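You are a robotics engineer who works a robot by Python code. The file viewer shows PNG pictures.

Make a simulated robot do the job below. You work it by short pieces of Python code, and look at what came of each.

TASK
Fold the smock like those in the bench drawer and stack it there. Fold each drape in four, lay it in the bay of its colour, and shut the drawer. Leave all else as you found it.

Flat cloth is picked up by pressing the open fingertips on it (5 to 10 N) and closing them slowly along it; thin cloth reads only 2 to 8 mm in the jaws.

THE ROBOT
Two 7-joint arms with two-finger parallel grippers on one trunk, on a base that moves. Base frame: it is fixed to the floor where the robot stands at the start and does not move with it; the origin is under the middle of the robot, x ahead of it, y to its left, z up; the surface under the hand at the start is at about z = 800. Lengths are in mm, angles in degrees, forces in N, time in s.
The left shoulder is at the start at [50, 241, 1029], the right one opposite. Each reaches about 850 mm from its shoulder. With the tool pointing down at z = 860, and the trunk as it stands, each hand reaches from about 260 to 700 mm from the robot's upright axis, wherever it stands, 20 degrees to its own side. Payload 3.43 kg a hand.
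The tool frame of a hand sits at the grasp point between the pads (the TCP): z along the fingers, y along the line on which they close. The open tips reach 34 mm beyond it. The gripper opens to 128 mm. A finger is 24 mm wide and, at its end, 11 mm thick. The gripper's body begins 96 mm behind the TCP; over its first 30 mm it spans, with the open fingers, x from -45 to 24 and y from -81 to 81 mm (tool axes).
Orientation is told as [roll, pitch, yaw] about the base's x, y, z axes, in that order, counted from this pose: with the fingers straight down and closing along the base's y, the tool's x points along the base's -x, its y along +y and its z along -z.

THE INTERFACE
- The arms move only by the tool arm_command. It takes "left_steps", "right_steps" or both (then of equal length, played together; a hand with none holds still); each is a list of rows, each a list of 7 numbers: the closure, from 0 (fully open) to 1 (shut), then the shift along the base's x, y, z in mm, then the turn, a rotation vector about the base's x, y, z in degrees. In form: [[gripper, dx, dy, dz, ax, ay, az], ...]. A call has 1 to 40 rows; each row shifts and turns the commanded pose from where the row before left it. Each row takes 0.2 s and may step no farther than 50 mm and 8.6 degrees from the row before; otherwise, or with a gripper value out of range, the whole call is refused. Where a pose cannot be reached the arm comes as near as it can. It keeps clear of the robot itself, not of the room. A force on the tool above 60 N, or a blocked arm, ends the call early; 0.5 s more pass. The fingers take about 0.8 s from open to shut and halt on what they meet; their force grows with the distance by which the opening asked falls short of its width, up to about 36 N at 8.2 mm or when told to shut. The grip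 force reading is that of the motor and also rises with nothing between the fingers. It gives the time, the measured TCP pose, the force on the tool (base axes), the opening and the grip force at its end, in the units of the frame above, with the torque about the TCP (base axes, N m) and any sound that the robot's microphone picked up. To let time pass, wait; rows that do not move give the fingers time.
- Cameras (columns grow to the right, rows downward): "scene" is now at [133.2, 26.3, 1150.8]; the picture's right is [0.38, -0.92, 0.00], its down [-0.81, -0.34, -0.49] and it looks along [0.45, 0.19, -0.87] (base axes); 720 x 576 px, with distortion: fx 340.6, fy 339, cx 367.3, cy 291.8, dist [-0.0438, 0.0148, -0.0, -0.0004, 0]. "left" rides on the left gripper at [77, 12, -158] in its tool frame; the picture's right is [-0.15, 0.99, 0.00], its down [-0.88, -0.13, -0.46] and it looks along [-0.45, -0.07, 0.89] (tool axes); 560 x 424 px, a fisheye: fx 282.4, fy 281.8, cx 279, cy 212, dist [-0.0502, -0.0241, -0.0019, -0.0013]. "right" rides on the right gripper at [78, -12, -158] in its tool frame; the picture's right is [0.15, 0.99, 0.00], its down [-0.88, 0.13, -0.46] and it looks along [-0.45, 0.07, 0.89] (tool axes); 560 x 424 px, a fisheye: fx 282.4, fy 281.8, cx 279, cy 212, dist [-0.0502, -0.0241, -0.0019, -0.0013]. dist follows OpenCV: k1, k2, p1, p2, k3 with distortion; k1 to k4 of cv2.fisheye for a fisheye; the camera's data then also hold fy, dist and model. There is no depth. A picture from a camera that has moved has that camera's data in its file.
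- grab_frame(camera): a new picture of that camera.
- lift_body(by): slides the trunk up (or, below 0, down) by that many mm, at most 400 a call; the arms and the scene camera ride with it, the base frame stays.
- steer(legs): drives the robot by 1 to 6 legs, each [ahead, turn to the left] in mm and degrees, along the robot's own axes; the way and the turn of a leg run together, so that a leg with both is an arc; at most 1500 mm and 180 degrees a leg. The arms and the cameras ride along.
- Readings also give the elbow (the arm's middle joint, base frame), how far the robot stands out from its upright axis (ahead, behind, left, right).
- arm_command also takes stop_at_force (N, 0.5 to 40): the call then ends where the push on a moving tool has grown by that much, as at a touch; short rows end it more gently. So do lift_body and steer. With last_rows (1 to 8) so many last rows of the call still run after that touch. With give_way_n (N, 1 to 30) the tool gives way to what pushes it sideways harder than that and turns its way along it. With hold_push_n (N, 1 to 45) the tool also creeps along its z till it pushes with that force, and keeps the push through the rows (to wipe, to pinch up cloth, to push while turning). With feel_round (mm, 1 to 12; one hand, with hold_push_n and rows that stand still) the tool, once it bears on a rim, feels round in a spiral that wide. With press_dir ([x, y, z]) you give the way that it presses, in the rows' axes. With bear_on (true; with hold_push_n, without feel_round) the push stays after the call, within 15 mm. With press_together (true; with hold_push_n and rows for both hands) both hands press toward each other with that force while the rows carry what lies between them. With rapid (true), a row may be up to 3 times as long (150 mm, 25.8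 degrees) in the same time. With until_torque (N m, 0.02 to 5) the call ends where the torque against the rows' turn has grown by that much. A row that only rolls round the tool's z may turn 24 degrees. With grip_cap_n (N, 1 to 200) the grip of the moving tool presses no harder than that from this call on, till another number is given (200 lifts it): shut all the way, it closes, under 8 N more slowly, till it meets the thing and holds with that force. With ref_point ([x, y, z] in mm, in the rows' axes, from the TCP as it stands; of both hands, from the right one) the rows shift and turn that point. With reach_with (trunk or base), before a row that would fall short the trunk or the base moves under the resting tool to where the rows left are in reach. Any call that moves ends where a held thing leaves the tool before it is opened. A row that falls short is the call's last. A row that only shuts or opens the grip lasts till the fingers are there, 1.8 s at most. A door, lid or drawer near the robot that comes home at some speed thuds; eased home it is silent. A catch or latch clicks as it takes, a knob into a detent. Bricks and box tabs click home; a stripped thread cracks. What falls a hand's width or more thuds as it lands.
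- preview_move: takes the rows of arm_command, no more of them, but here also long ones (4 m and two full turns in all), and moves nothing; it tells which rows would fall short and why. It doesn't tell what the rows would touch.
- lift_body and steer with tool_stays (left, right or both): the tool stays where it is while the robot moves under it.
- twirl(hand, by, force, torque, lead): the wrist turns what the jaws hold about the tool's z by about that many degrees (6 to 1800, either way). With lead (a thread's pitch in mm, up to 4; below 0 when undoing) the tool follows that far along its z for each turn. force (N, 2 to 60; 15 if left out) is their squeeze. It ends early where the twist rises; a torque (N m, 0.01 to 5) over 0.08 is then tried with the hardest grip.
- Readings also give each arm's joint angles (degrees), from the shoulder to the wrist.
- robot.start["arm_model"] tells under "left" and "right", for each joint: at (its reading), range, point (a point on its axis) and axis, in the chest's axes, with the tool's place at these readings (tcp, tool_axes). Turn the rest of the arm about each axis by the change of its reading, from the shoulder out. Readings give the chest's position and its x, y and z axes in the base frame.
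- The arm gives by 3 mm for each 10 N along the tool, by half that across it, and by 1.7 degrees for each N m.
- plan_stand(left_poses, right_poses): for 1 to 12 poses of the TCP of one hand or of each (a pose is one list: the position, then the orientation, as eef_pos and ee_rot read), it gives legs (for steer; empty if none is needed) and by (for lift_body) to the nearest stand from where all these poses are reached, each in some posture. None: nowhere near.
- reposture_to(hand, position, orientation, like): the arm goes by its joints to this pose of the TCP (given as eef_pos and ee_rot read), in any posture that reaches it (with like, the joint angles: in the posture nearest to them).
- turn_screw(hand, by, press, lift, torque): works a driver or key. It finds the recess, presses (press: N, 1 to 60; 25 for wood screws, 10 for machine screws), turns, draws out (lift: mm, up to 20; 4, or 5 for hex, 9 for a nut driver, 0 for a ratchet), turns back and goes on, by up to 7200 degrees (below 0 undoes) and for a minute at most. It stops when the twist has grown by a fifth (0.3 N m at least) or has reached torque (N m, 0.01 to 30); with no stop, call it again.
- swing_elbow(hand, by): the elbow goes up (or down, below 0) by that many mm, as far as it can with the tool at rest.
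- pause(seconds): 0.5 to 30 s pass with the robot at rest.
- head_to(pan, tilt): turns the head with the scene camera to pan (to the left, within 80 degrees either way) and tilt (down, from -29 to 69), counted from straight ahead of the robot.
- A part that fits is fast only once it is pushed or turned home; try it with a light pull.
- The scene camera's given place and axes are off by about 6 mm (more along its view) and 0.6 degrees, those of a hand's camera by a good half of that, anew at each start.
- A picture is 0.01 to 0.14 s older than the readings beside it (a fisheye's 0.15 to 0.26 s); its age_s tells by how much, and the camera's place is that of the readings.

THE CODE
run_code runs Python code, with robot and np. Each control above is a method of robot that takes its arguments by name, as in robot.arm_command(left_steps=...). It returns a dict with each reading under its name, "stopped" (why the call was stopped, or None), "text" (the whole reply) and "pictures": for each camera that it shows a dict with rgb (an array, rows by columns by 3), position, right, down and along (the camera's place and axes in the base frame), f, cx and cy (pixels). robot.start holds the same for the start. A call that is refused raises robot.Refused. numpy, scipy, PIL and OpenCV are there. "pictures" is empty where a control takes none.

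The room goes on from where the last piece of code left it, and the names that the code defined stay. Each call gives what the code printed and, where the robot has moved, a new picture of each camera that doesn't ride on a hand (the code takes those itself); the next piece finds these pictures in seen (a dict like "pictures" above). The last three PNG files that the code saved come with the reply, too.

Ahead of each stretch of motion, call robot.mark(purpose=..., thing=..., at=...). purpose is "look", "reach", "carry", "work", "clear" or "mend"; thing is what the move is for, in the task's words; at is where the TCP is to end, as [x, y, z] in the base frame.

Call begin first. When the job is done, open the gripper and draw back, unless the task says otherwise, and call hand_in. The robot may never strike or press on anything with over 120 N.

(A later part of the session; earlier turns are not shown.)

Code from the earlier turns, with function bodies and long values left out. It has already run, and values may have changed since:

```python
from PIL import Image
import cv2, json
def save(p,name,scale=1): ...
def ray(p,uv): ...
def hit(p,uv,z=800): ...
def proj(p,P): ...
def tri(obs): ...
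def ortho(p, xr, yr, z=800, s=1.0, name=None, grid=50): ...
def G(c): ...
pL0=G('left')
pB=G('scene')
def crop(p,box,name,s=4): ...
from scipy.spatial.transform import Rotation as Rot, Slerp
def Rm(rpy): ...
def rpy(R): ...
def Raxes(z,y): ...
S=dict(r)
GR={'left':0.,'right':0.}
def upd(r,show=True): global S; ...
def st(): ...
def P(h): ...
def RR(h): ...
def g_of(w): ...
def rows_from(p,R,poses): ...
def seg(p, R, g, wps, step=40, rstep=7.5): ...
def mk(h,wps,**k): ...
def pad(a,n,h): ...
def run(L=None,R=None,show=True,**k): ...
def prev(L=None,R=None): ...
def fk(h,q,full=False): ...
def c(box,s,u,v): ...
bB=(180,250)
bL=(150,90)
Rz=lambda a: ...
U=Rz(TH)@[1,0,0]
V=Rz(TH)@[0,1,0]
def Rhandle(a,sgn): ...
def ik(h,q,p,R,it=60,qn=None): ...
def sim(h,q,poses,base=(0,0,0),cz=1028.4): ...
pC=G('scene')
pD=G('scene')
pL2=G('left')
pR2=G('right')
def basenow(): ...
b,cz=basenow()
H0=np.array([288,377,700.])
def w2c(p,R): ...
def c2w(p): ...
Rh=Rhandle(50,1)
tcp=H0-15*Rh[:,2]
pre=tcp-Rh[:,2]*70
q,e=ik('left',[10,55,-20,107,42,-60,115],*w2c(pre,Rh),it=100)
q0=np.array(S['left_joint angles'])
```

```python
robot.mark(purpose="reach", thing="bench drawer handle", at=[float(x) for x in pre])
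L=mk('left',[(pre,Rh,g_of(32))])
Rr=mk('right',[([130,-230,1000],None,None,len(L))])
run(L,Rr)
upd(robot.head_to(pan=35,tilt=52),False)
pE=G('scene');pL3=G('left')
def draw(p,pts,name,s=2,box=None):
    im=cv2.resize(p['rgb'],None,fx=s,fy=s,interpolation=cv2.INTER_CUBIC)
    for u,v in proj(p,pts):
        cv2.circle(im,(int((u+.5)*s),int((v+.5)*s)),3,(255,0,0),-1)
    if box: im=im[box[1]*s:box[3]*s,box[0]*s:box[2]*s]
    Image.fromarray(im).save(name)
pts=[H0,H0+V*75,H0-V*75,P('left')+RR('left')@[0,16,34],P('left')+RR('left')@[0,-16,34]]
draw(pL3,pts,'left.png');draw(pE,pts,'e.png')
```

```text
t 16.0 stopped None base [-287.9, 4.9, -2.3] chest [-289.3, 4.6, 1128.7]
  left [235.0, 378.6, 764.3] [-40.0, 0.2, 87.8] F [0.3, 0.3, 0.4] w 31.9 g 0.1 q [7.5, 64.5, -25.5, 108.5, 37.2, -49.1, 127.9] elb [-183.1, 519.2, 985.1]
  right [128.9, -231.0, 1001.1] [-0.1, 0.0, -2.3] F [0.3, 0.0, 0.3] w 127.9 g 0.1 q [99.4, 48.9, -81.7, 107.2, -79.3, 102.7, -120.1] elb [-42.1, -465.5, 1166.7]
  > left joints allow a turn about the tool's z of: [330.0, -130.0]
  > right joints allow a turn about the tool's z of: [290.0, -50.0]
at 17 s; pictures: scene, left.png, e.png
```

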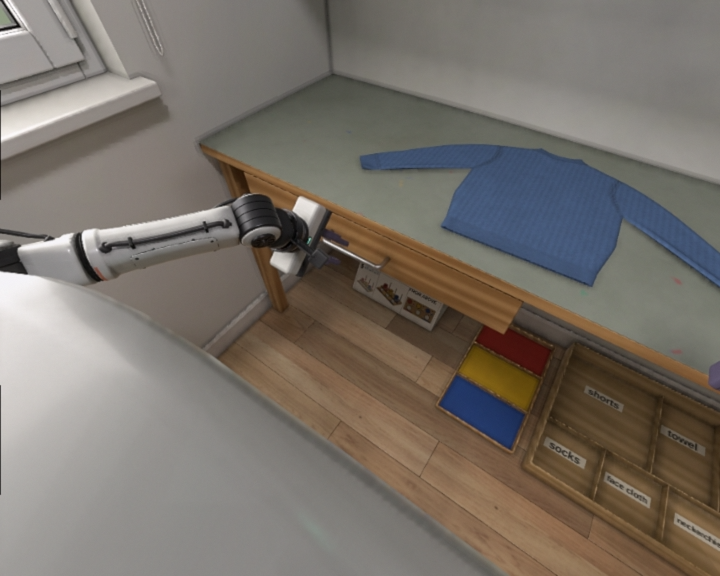

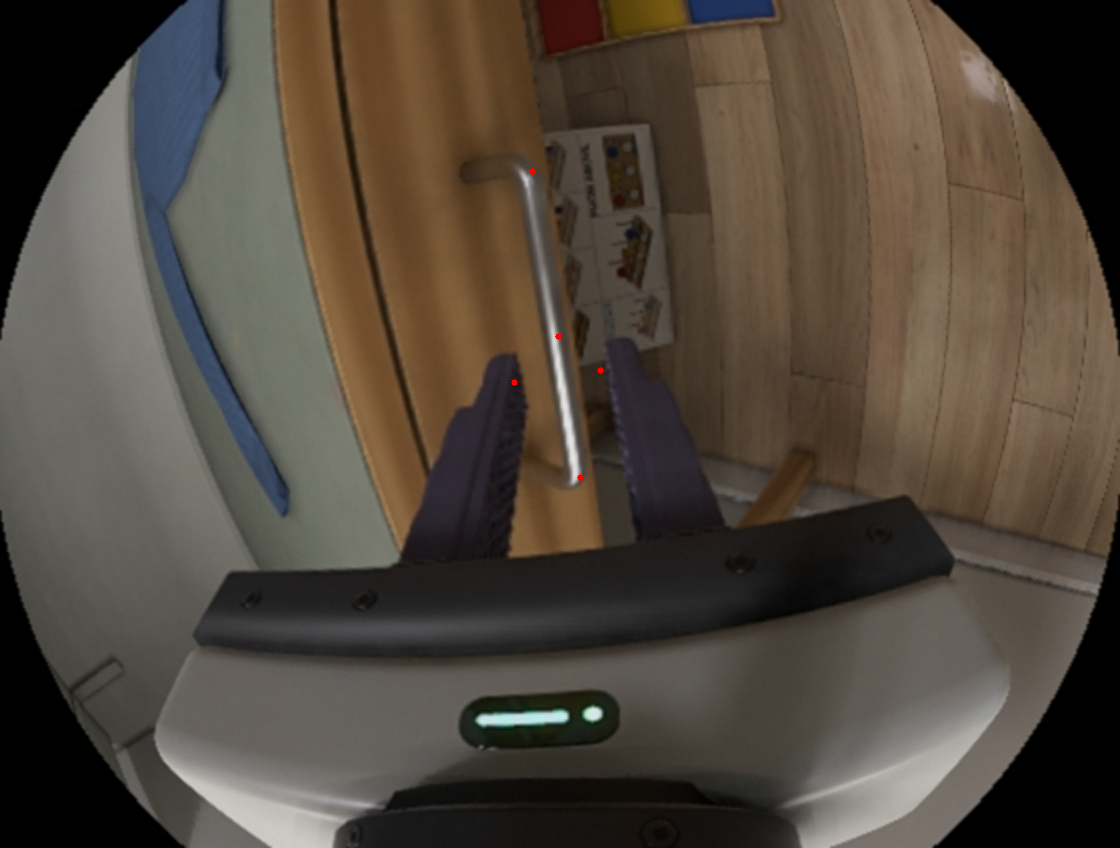

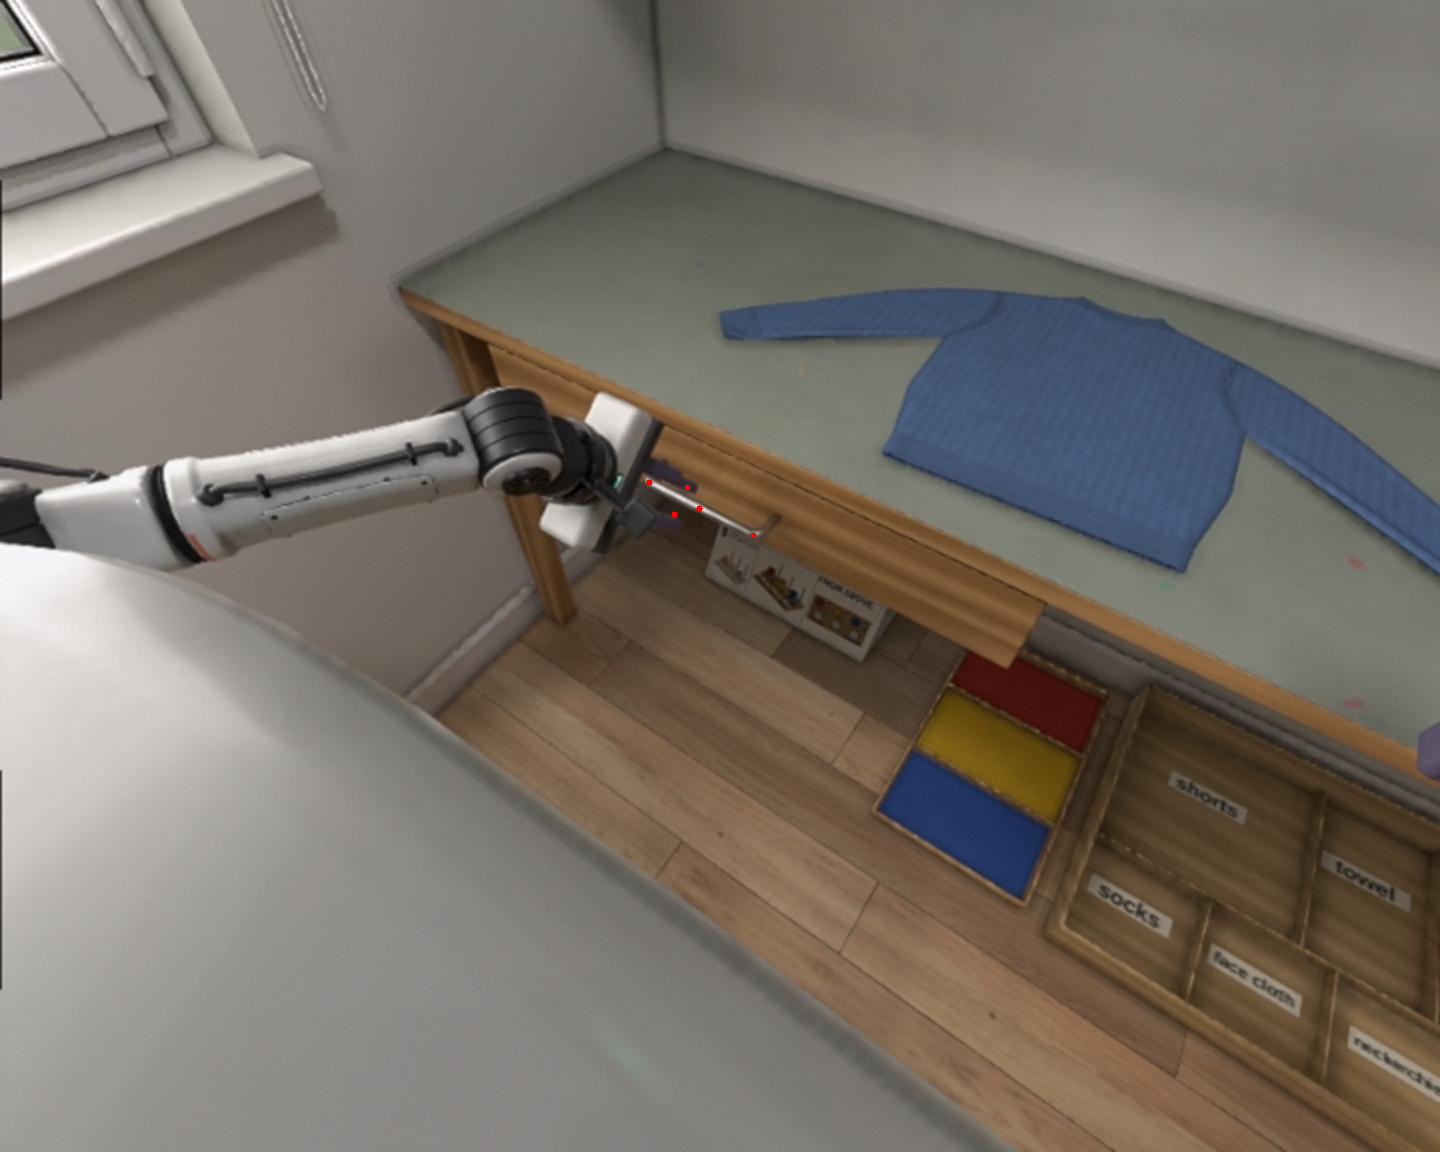

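```python
pSm=pE
nrm=np.array([np.sin(np.radians(50)),0,np.cos(np.radians(50))])
tcp=H0-15*Rh[:,2]+nrm*1.5
robot.mark(purpose="reach", thing="bench drawer handle", at=[float(x) for x in tcp])
L=mk('left',[(tcp,None,None,4)])+[[1,0,0,0,0,0,0]]
run(L)
robot.mark(purpose="work", thing="bench drawer", at=[float(x) for x in tcp-U*260])
if not S['stopped'] and 4<S['left_width']<16:
    d=[8,16]+[24]*9+[14,6]
    run([[1,*(-U*x),0,0,0] for x in d],give_way_n=8)
pF=G('scene');save(pF,'f.png',2)
```

```text
t 19.3 stopped None base [-287.9, 4.9, -2.3] chest [-289.3, 4.5, 1128.8]
  left [280.4, 377.0, 715.4] [-40.2, 0.4, 87.8] F [2.2, 0.4, 3.6] w 11.7 g 35.1 q [15.5, 53.3, -30.4, 93.2, 35.8, -45.7, 119.0] elb [-151.3, 485.5, 947.0]
  right [131.3, -231.7, 1000.9] [-0.1, 0.0, -2.3] F [0.9, -0.5, 0.9] w 127.9 g 0.0 q [99.4, 49.0, -81.7, 107.1, -79.4, 102.7, -120.3] elb [-42.8, -466.5, 1168.6]
  > left joints allow a turn about the tool's z of: [360.0, -140.0]
t 22.3 stopped None base [-287.9, 5.0, -2.3] chest [-289.3, 4.6, 1128.8]
  left [20.8, 387.8, 715.8] [-40.5, 0.5, 87.6] F [2.0, 2.5, 3.5] w 11.7 g 36.0 q [-67.7, 57.0, 17.9, 130.1, 5.3, -30.0, 144.4] elb [-365.8, 516.4, 1050.3]
  right [131.3, -231.6, 1000.9] [-0.1, 0.0, -2.3] F [-0.9, 0.1, 0.1] w 127.9 g 0.0 q [99.4, 49.0, -81.7, 107.1, -79.3, 102.7, -120.3] elb [-42.8, -466.5, 1168.6]
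  > left joints allow a turn about the tool's z of: [310.0, -110.0]
at 22 s; pictures: scene, f.png
```

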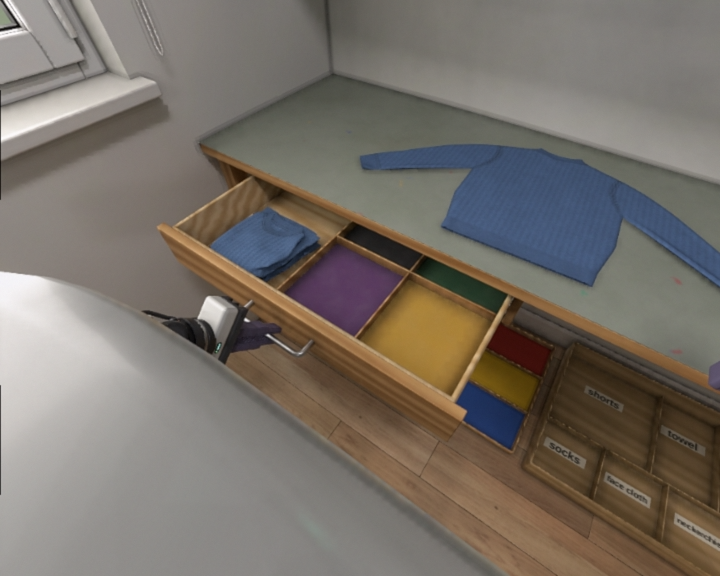

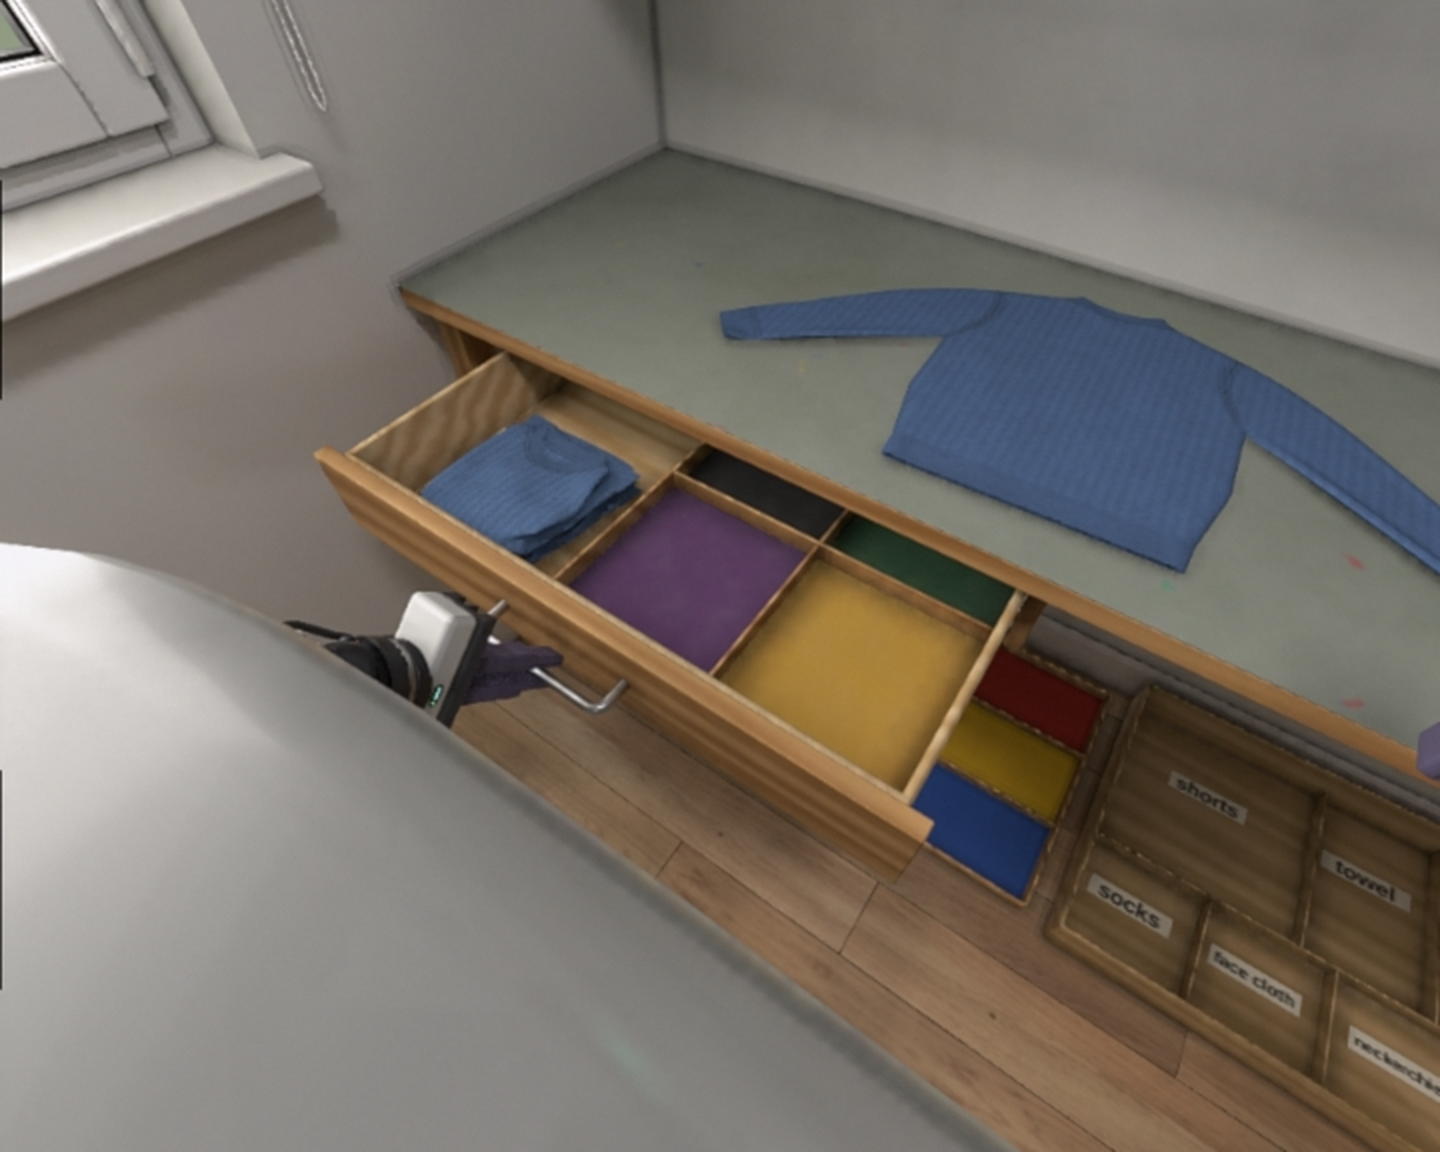

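```python
def avg(c,n=6):
    ps=[G(c) for i in range(n)];p=dict(ps[-1]);p['rgb']=np.mean([q['rgb'] for q in ps],0).astype(np.uint8);return p
pF=avg('scene',4)
im=crop(pF,(190,185,340,295),'c0.png',9)
a=np.array(im).astype(float);a=np.clip((a-20)*1.8,0,255).astype(np.uint8);Image.fromarray(a).save('c0.png')
pL4=G('left');save(pL4,'left.png',2)
ortho(pF,(0,450),(-50,800),680,1.6,'o0.png')
print(pF['position'],S['t'])
```

```text
[-152.6   45.3 1261.6] 22.3
at 22 s; pictures: c0.png, left.png, o0.png
```

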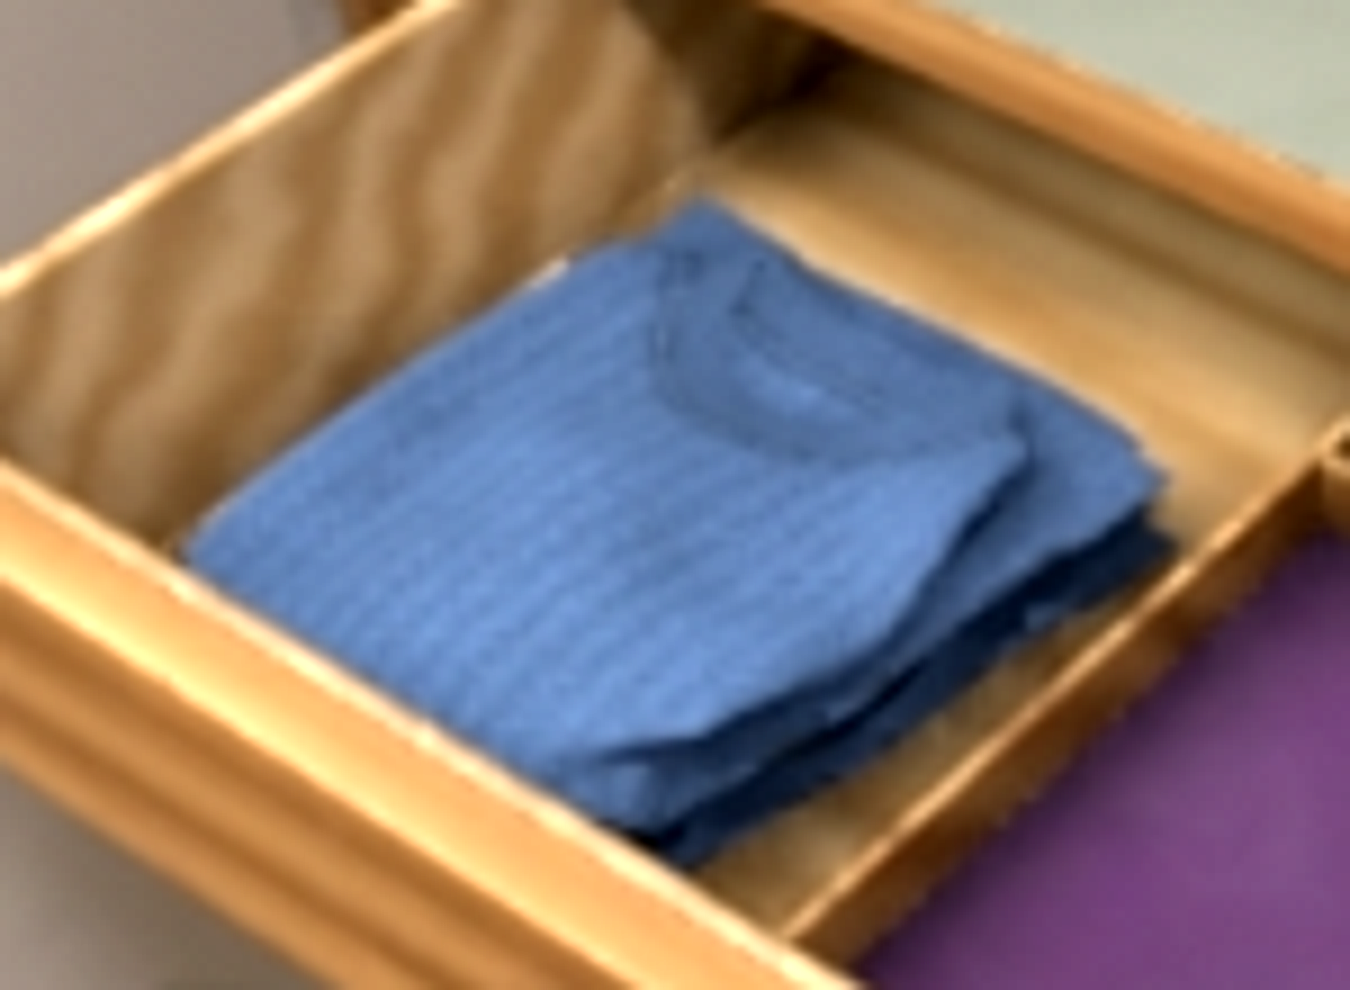

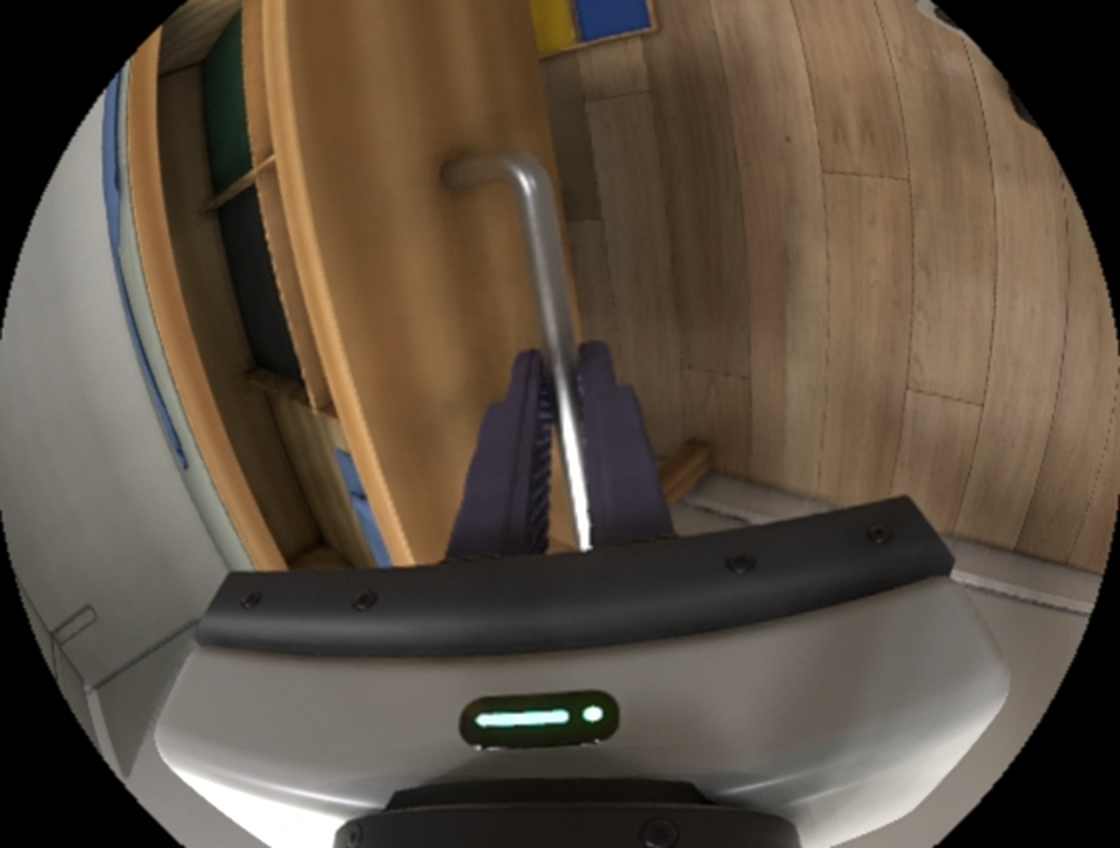

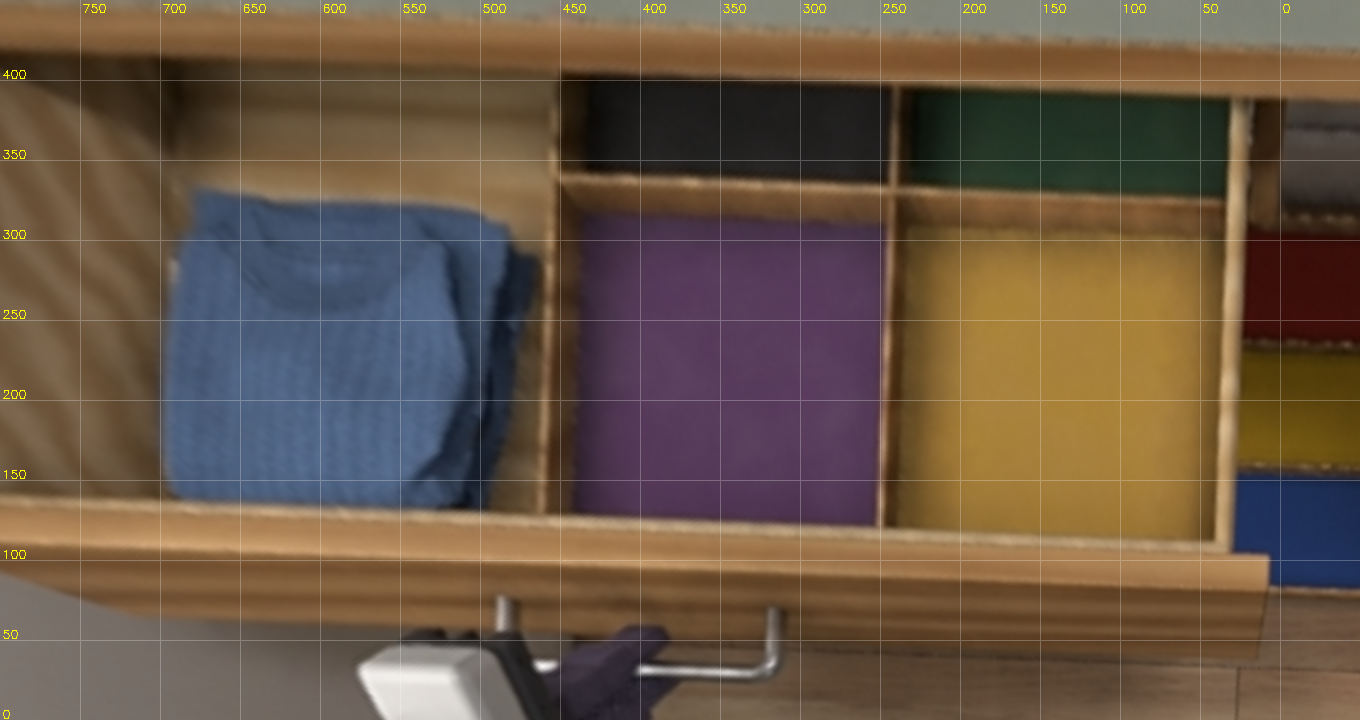

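```python
print('knee L',tri([(pL2,(240/1.5,135/1.5)),(pR2,(516/1.5,44/1.5))]),'knee R',tri([(pL2,(138/1.5,176/1.5)),(pR2,(372/1.5,22/1.5))]))
print('waist rays',[ (pL2['position']+ray(pL2,[uv])[0]*t).round() for uv in [(105/1.5,60/1.5),(163/1.5,12/1.5),(60/1.5,130/1.5)] for t in (450,550,650)])
TCP_SHUT=np.array([280.4,377.0,715.4])
robot.mark(purpose="work", thing="bench drawer", at=[float(x) for x in TCP_SHUT])
dist=(TCP_SHUT-P('left'))@U;print(dist)
d=np.array([8,16]+[25]*8+[16,9,5,3,2,1.]);d*=dist/d.sum()
run([[1,*(U*x),0,0,0] for x in d],give_way_n=8)
```

```text
knee L (array([-96.1, 127.4, 475.8]), [3.0, 3.0]) knee R (array([-104.9, -114.8,  472.3]), [1.4, 1.4])
waist rays [array([-220.,  141.,  830.]), array([-259.,   80.,  761.]), array([-298.,   19.,  692.]), array([-247.,  203.,  800.]), array([-291.,  155.,  724.]), array([-336.,  108.,  648.]), array([-169.,   87.,  860.]), array([-196.,   14.,  797.]), array([-223.,  -59.,  734.])]
259.82324143834245
t 25.8 stopped None base [-287.9, 4.9, -2.3] chest [-289.6, 5.3, 1127.2]
  left [277.7, 377.2, 715.6] [-39.9, 0.1, 88.0] F [-4.3, 0.7, 4.4] w 11.7 g 36.0 q [13.4, 51.2, -26.6, 93.8, 34.8, -47.7, 117.0] elb [-154.6, 476.6, 938.0]
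  right [130.8, -231.7, 1001.3] [-0.1, 0.0, -2.3] F [-0.2, 0.7, 0.3] w 127.9 g 0.1 q [99.4, 49.0, -81.7, 107.1, -79.3, 102.7, -120.2] elb [-42.8, -466.5, 1168.6]
  > left joints allow a turn about the tool's z of: [360.0, -140.0]
at 26 s; pictures: scene
```

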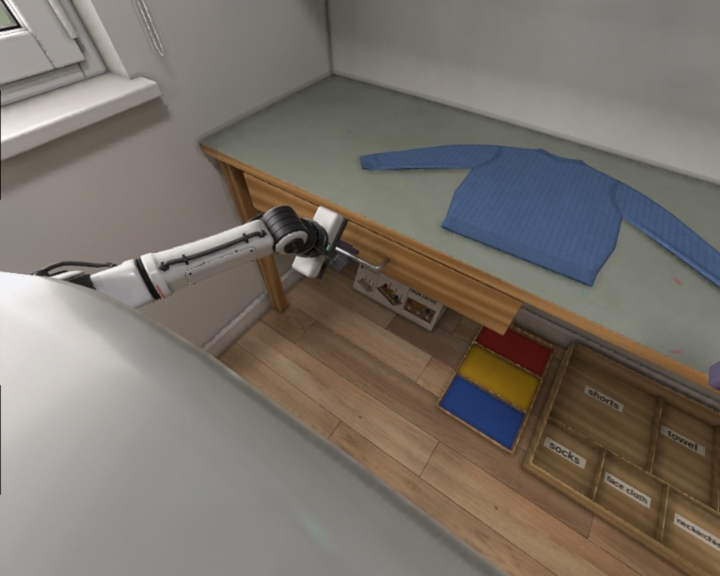

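```python
from scipy.optimize import least_squares
def drive_end(b,legs):
    x,y,h=b
    for s,t in legs:
        a=np.radians(h);tt=np.radians(t)
        ch=s if abs(tt)<1e-6 else 2*s/tt*np.sin(tt/2)
        x+=ch*np.cos(a+tt/2);y+=ch*np.sin(a+tt/2);h+=t
    return np.array([x,y,h])
def scurve(goal):
    b=S['robot x, y, heading']
    s0=(np.array(goal[:2])-b[:2])@[np.cos(np.radians(b[2])),np.sin(np.radians(b[2]))]/2
    f=lambda v:(drive_end(b,[(v[0],v[1]),(v[0],v[2])])-goal)*[1,1,10]
    v=least_squares(f,[s0,0,0]).x
    return [[float(v[0]),float(v[1])],[float(v[0]),float(v[2])]]
def smooth(h,wps,step=38,rstep=7.5,start=None,ease=True,blend=1):
    # flowing path through waypoints (pos,R,g): corners rounded, eased ends
    p,R,g=start or (P(h),RR(h),GR[h])
    K=[(np.array(p,float),R,g)]
    for w in wps:
        K.append((np.array(w[0],float) if w[0] is not None else K[-1][0],w[1] if w[1] is not None else K[-1][1],w[2] if w[2] is not None else K[-1][2]))
    c=[0]
    for a,b in zip(K,K[1:]):
        c.append(c[-1]+max(np.linalg.norm(b[0]-a[0])/step,np.degrees(Rot.from_matrix(b[1]@a[1].T).magnitude())/rstep,1e-3))
    return K,np.array(c)
def sample(K,c,n=None,ease=True):
    if n is None: n=int(np.ceil(c[-1]))+(2 if ease else 0)
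    w=np.ones(n)
    if ease and n>=4: w[0]=0.55;w[-1]=0.35;w[-2]=0.75
    s=np.cumsum(w)/w.sum()*c[-1]
    sl=Slerp(c,Rot.from_matrix([k[1] for k in K]));Ps=np.array([k[0] for k in K]);gs=[k[2] for k in K]
    return [(float(np.interp(t,c,gs)),np.array([np.interp(t,c,Ps[:,i]) for i in range(3)]),sl(min(t,c[-1])).as_matrix()) for t in s]
def path(h,wps,n=None,**k):
    K,c=smooth(h,wps,**k);return rows_from(K[0][0],K[0][1],sample(K,c,n))
def path2(wl,wr,**k):
    a=smooth('left',wl,**k);b=smooth('right',wr,**k);n=int(np.ceil(max(a[1][-1],b[1][-1])))+2
    return rows_from(a[0][0][0],a[0][0][1],sample(*a,n)),rows_from(b[0][0][0],b[0][0][1],sample(*b,n))
def fl(v): return [float(x) for x in v]
goal=[90,60,0];legs=scurve(goal);print(legs)
b=S['robot x, y, heading']
def pre_drive(p,goal):
    b=S['robot x, y, heading'];return Rz(b[2]-goal[2])@(np.array(p,float)-[goal[0],goal[1],0])+[b[0],b[1],0]
pl=pre_drive([490,465,925],goal);pr=pre_drive([490,-345,925],goal)
robot.mark(purpose="clear", thing="bench drawer handle", at=fl(pl))
run([[g_of(36),0,0,0,0,0,0]],show=False)
L,Rr=path2([(P('left')-Rh[:,2]*70,None,None),(pl,Rm([0,0,41-2.3]),g_of(44))],[(pr,Rm([0,0,-41-2.3]),g_of(44))])
prev(L,Rr)
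run(L,Rr)
robot.mark(purpose="reach", thing="smock", at=[490,465,925])
upd(robot.steer(legs=legs))
upd(robot.head_to(pan=0,tilt=55),False)
pS=G('scene');ortho(pS,(280,900),(-560,680),803,1.15,'o0.png')
pL=G('left');save(pL,'left.png',1.5)
```

```text
[[191.82839428279922, 20.04056167369855], [191.82839428279922, -17.74056167369855]]
13 rows: every row is in reach
t 31.1 stopped None base [-287.9, 4.9, -2.3] chest [-289.0, 5.5, 1127.1]
  left [129.5, 394.6, 923.9] [-0.2, 0.2, 38.7] F [-0.2, -0.9, 0.0] w 43.7 g 0.0 q [48.1, 70.5, -33.6, 108.2, 82.5, -109.0, 70.7] elb [-121.3, 528.9, 1062.2]
  right [93.9, -414.3, 925.1] [0.3, 0.1, -43.1] F [0.5, 0.6, 0.4] w 44.1 g 0.1 q [90.1, 78.3, -83.8, 108.7, -87.7, 95.7, -108.5] elb [-177.2, -539.7, 1130.4]
  > left joints allow a turn about the tool's z of: [240.0, -100.0]
  > right joints allow a turn about the tool's z of: [280.0, -60.0]
t 34.1 stopped None base [90.7, 63.4, 0.3] chest [88.7, 61.9, 1127.4]
  left [491.6, 465.1, 925.2] [-0.3, 0.3, 40.9] F [0.8, -0.3, -0.6] w 43.7 g 0.0 q [48.3, 70.3, -33.6, 108.0, 82.4, -109.1, 70.6] elb [234.8, 589.4, 1064.2]
  right [489.1, -342.8, 925.7] [0.3, 0.1, -41.3] F [-0.4, 0.4, 0.2] w 44.1 g 0.1 q [90.0, 78.3, -83.7, 109.0, -87.9, 95.6, -107.9] elb [219.8, -482.1, 1127.4]
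at 35 s; pictures: scene, o0.png, left.png
```

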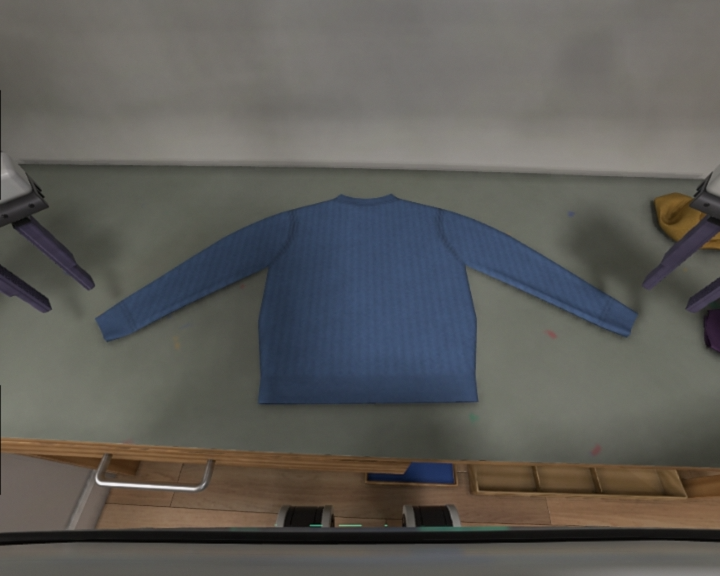

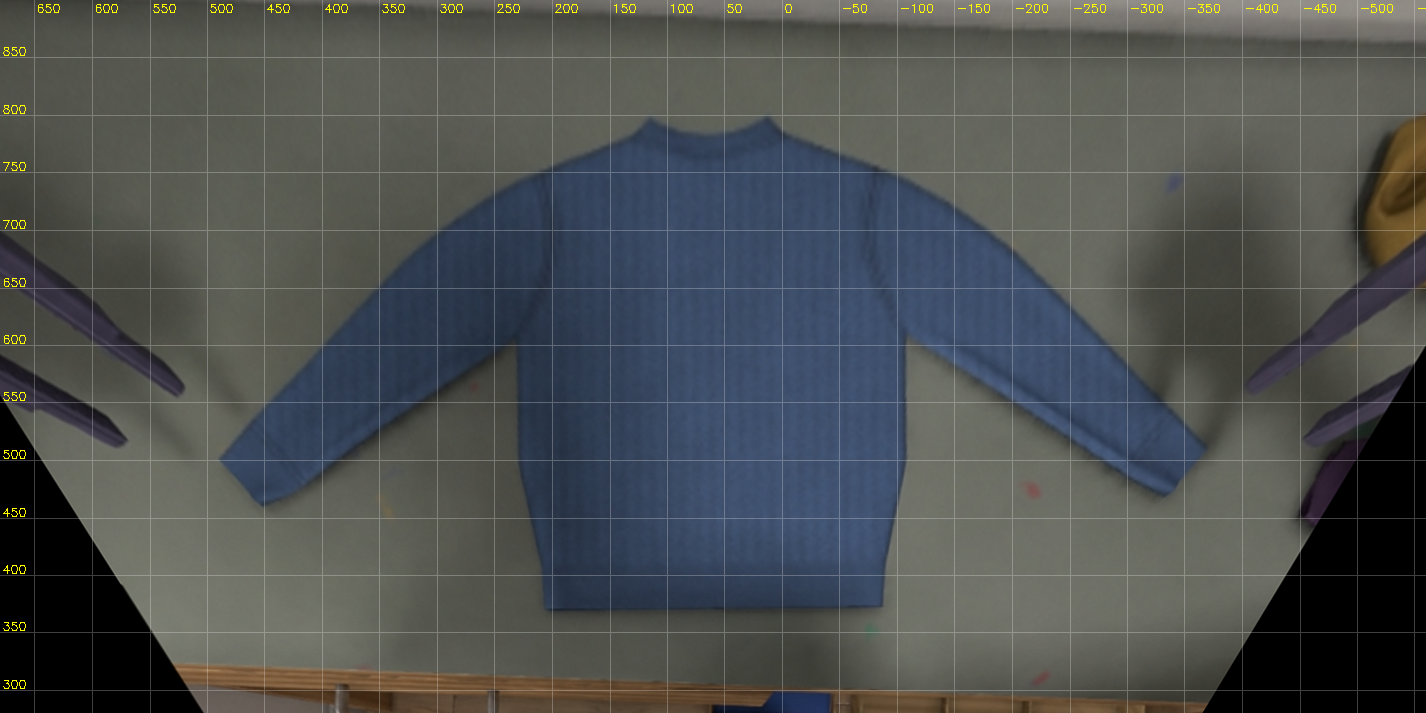

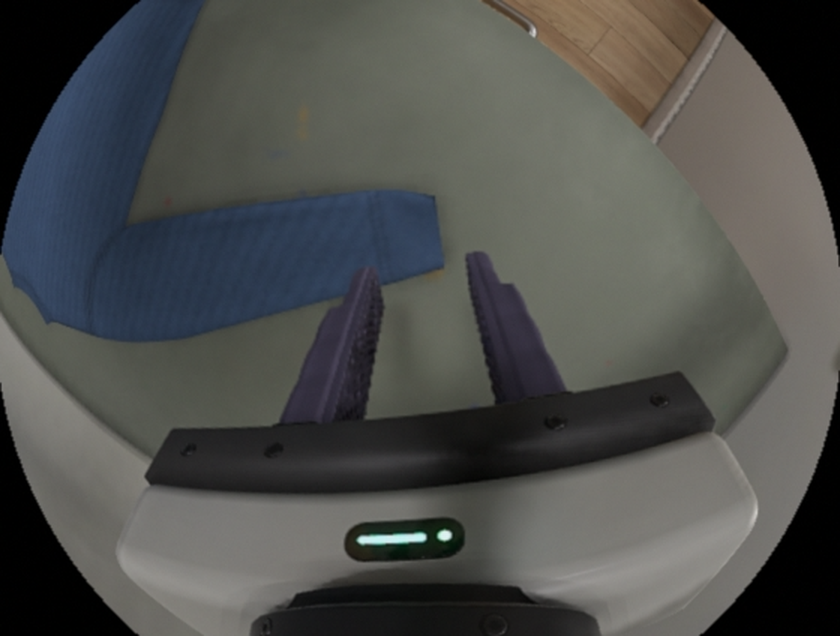

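```python
print(hit(pL,[(435/1.5,196/1.5),(444/1.5,266/1.5)],803))
tgt=np.array([498,451.5,841.])
robot.mark(purpose="reach", thing="smock's left cuff", at=[498,451.5,836])
run(path('left',[(tgt+[0,0,20],Rm([0,0,43]),g_of(36)),(tgt,None,None)],step=30))
g=GR['left']
run([[g,0,0,0,0,0,0]]*5,hold_push_n=7)
pL=G('left');save(pL,'l1.png',1.5)
run([[g+(1-g)*t,0,0,0,0,0,0] for t in (0.17,0.34,0.5,0.67,0.84,1,1)],hold_push_n=7)
pL=G('left');save(pL,'l2.png',1.5)
```

```text
[[465.08837911 459.55427965 803.        ]
 [503.64495822 492.09346625 803.        ]]
t 37.2 stopped None base [88.0, 60.3, 0.3] chest [89.1, 62.1, 1127.6]
  left [497.0, 450.4, 840.5] [0.4, 0.0, 42.8] F [0.8, 1.1, -0.5] w 35.7 g 0.1 q [42.3, 69.4, -42.0, 107.9, 76.0, -96.9, 73.8] elb [230.2, 584.9, 1045.7]
  right [489.3, -342.8, 925.9] [0.3, 0.1, -41.3] F [-0.5, 0.2, -1.3] w 44.1 g 0.1 q [90.0, 78.3, -83.7, 109.0, -87.9, 95.6, -107.9] elb [219.8, -482.1, 1127.4]
  > left joints allow a turn about the tool's z of: [240.0, -100.0]
t 38.4 stopped None base [87.9, 60.3, 0.3] chest [88.5, 61.6, 1127.7]
  left [498.1, 450.4, 837.0] [0.3, -0.1, 42.9] F [-1.6, 1.5, 8.6] w 35.7 g 0.5 q [41.6, 69.4, -42.2, 107.8, 75.5, -96.1, 73.8] elb [230.3, 584.5, 1043.7]
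  right [488.9, -343.1, 925.8] [0.4, -0.1, -41.4] F [-0.1, -0.1, 0.0] w 44.1 g 0.0 q [90.0, 78.3, -83.7, 109.0, -87.9, 95.6, -107.9] elb [219.8, -482.1, 1127.4]
  > left joints allow a turn about the tool's z of: [240.0, -100.0]
t 41.4 stopped None base [88.0, 60.3, 0.3] chest [88.8, 61.7, 1127.6]
  left [498.6, 450.1, 837.0] [0.1, -0.3, 42.8] F [0.0, 1.1, 6.7] w 2.3 g 33.1 q [41.5, 69.4, -42.0, 108.0, 75.5, -95.9, 73.9] elb [230.3, 584.5, 1043.7]
  right [489.1, -343.1, 925.9] [0.4, 0.0, -41.4] F [1.0, -0.1, 0.6] w 44.1 g 0.0 q [90.0, 78.3, -83.7, 109.0, -87.9, 95.6, -107.9] elb [219.8, -482.1, 1127.4]
  > left joints allow a turn about the tool's z of: [240.0, -100.0]
at 41 s; pictures: scene, l1.png, l2.png
```

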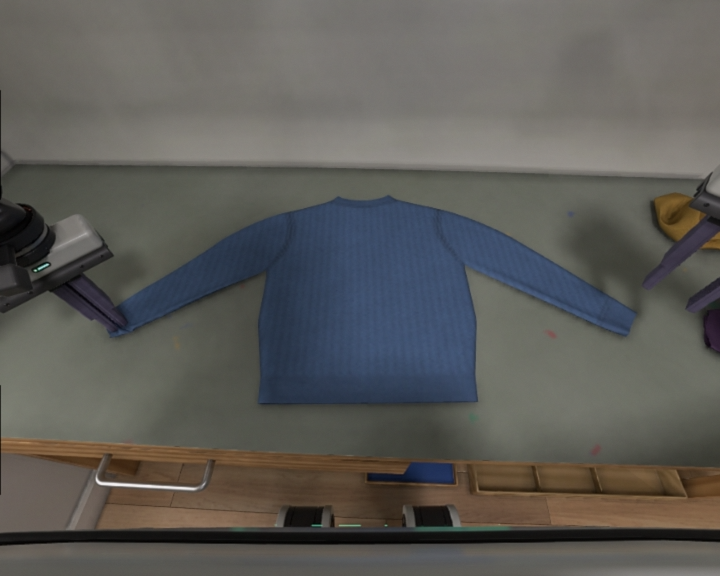

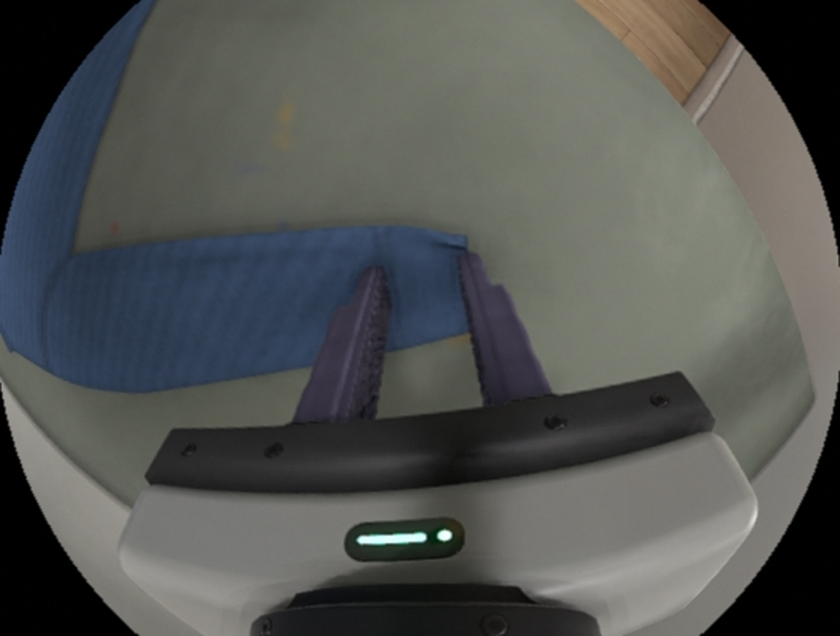

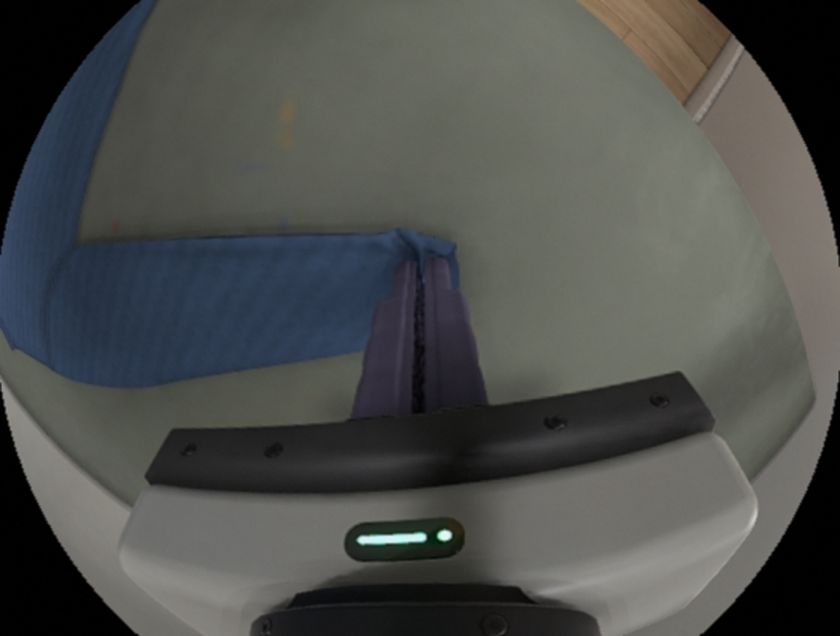

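```python
ZT=837.
robot.mark(purpose="work", thing="smock's left side and sleeve", at=[535,-40,930])
L=path('left',[([503,440,865],None,1),([520,370,915],Rm([0,0,33]),1),([540,220,945],Rm([0,0,10]),1),([545,80,945],Rm([0,0,-15]),1),([535,-40,930],Rm([0,0,-35]),1)],step=30)
prev(L)
run(L)
pS=G('scene');ortho(pS,(280,900),(-460,580),803,1.3,'o0.png')
pL=G('left');save(pL,'left.png',1.5)
pR=G('right');save(pR,'right.png',1.5)
```

```text
20 rows: every row is in reach
t 46.6 stopped None base [88.0, 60.3, 0.3] chest [89.1, 62.1, 1127.1]
  left [532.7, -37.9, 924.5] [-0.2, -0.1, -34.7] F [-0.7, 1.0, -0.1] w 2.4 g 33.9 q [88.3, -6.4, -81.2, 71.0, 85.4, -97.6, 42.2] elb [444.3, 247.8, 1119.3]
  right [489.4, -342.9, 925.9] [0.3, 0.1, -41.3] F [0.1, 0.0, 1.0] w 44.1 g 0.1 q [90.1, 78.3, -83.7, 109.0, -87.8, 95.7, -107.9] elb [222.6, -480.6, 1128.6]
  > left joints allow a turn about the tool's z of: [210.0, -130.0]
at 47 s; pictures: scene, o0.png, left.png, right.png
```

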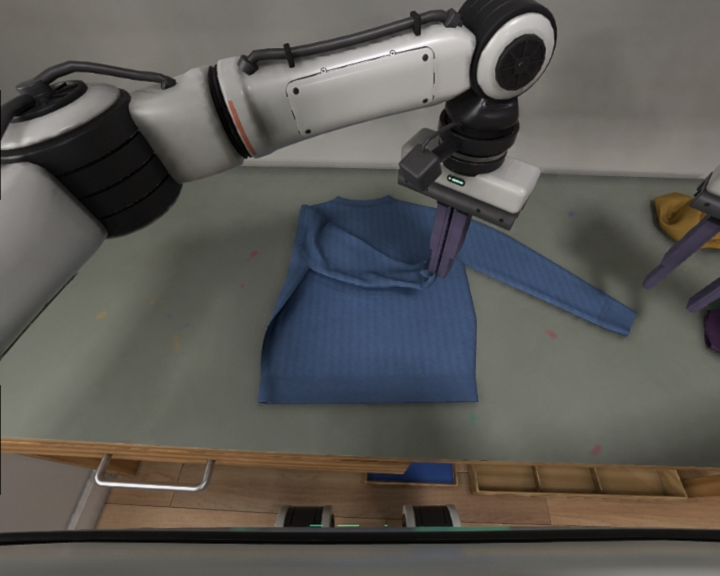

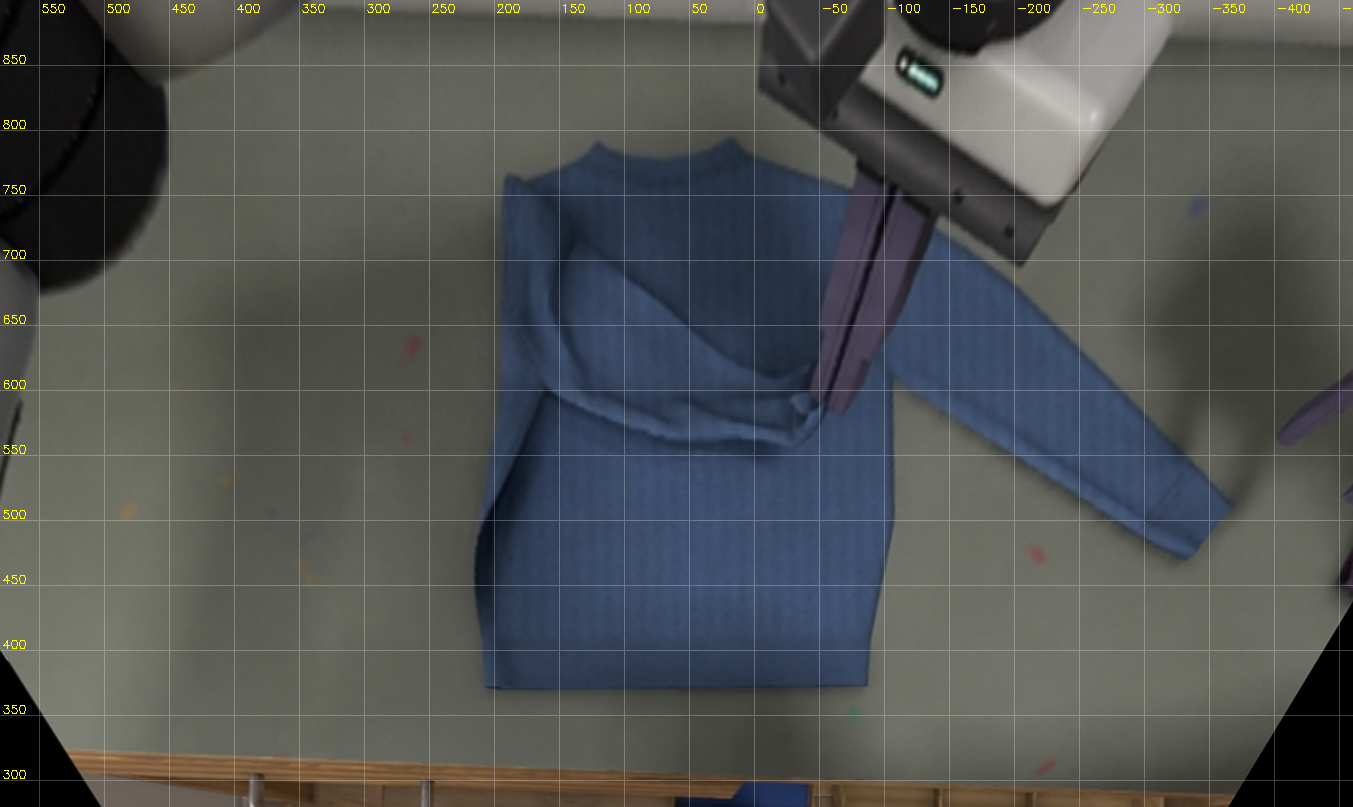

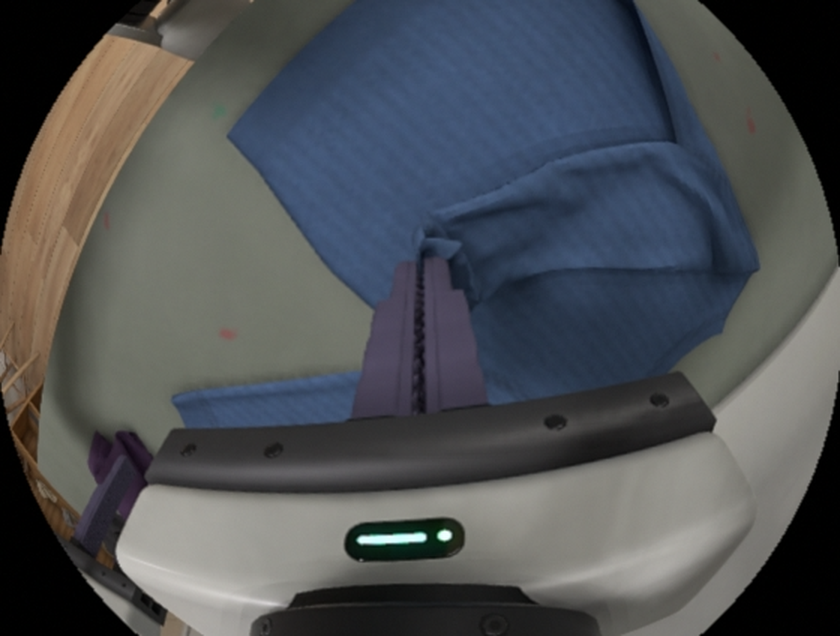

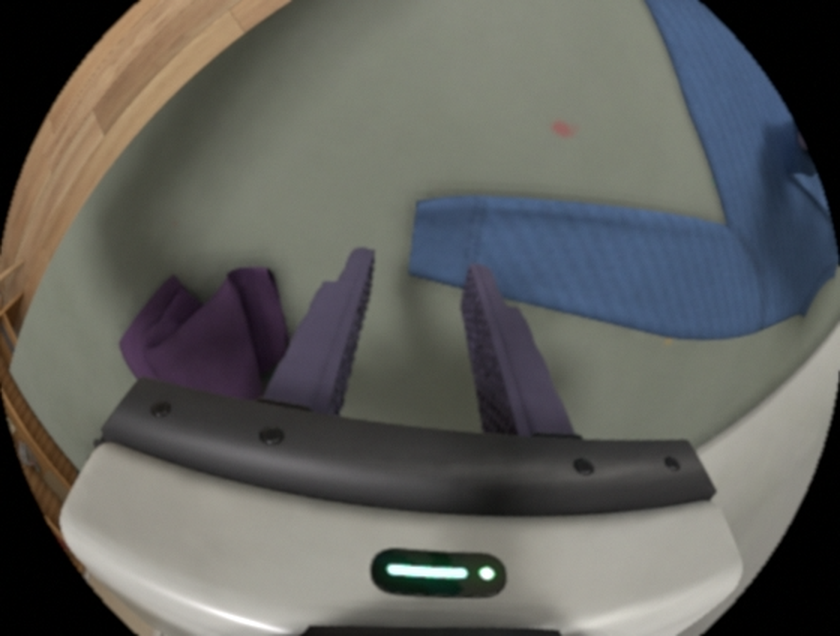

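```python
robot.mark(purpose="work", thing="smock's left side and sleeve", at=[508,-138,880])
L=path('left',[([508,-138,880],Rm([-10,0,-40]),1)],step=25)
r=prev(L)
if 'every row' in r['text']: run(L)
pS=G('scene');ortho(pS,(280,900),(-460,580),803,1.3,'o0.png')
pL=G('left');save(pL,'left.png',1.5)
```

```text
7 rows: left hand would fall short: row 5, 6, 7 (row 5: the arm would meet the robot's body; short by 8.0 mm and 1.0 degrees; no clear posture reaches the last pose from here; it does with the base 100.0 mm ahead and 0.0 to the left; it does with the tool turned by [-11.0, 10.0, 0.0] degrees about the base axes; with reach_with the robot looks for a place from which the rows are in reach)
at 47 s; pictures: scene, o0.png, left.png
```

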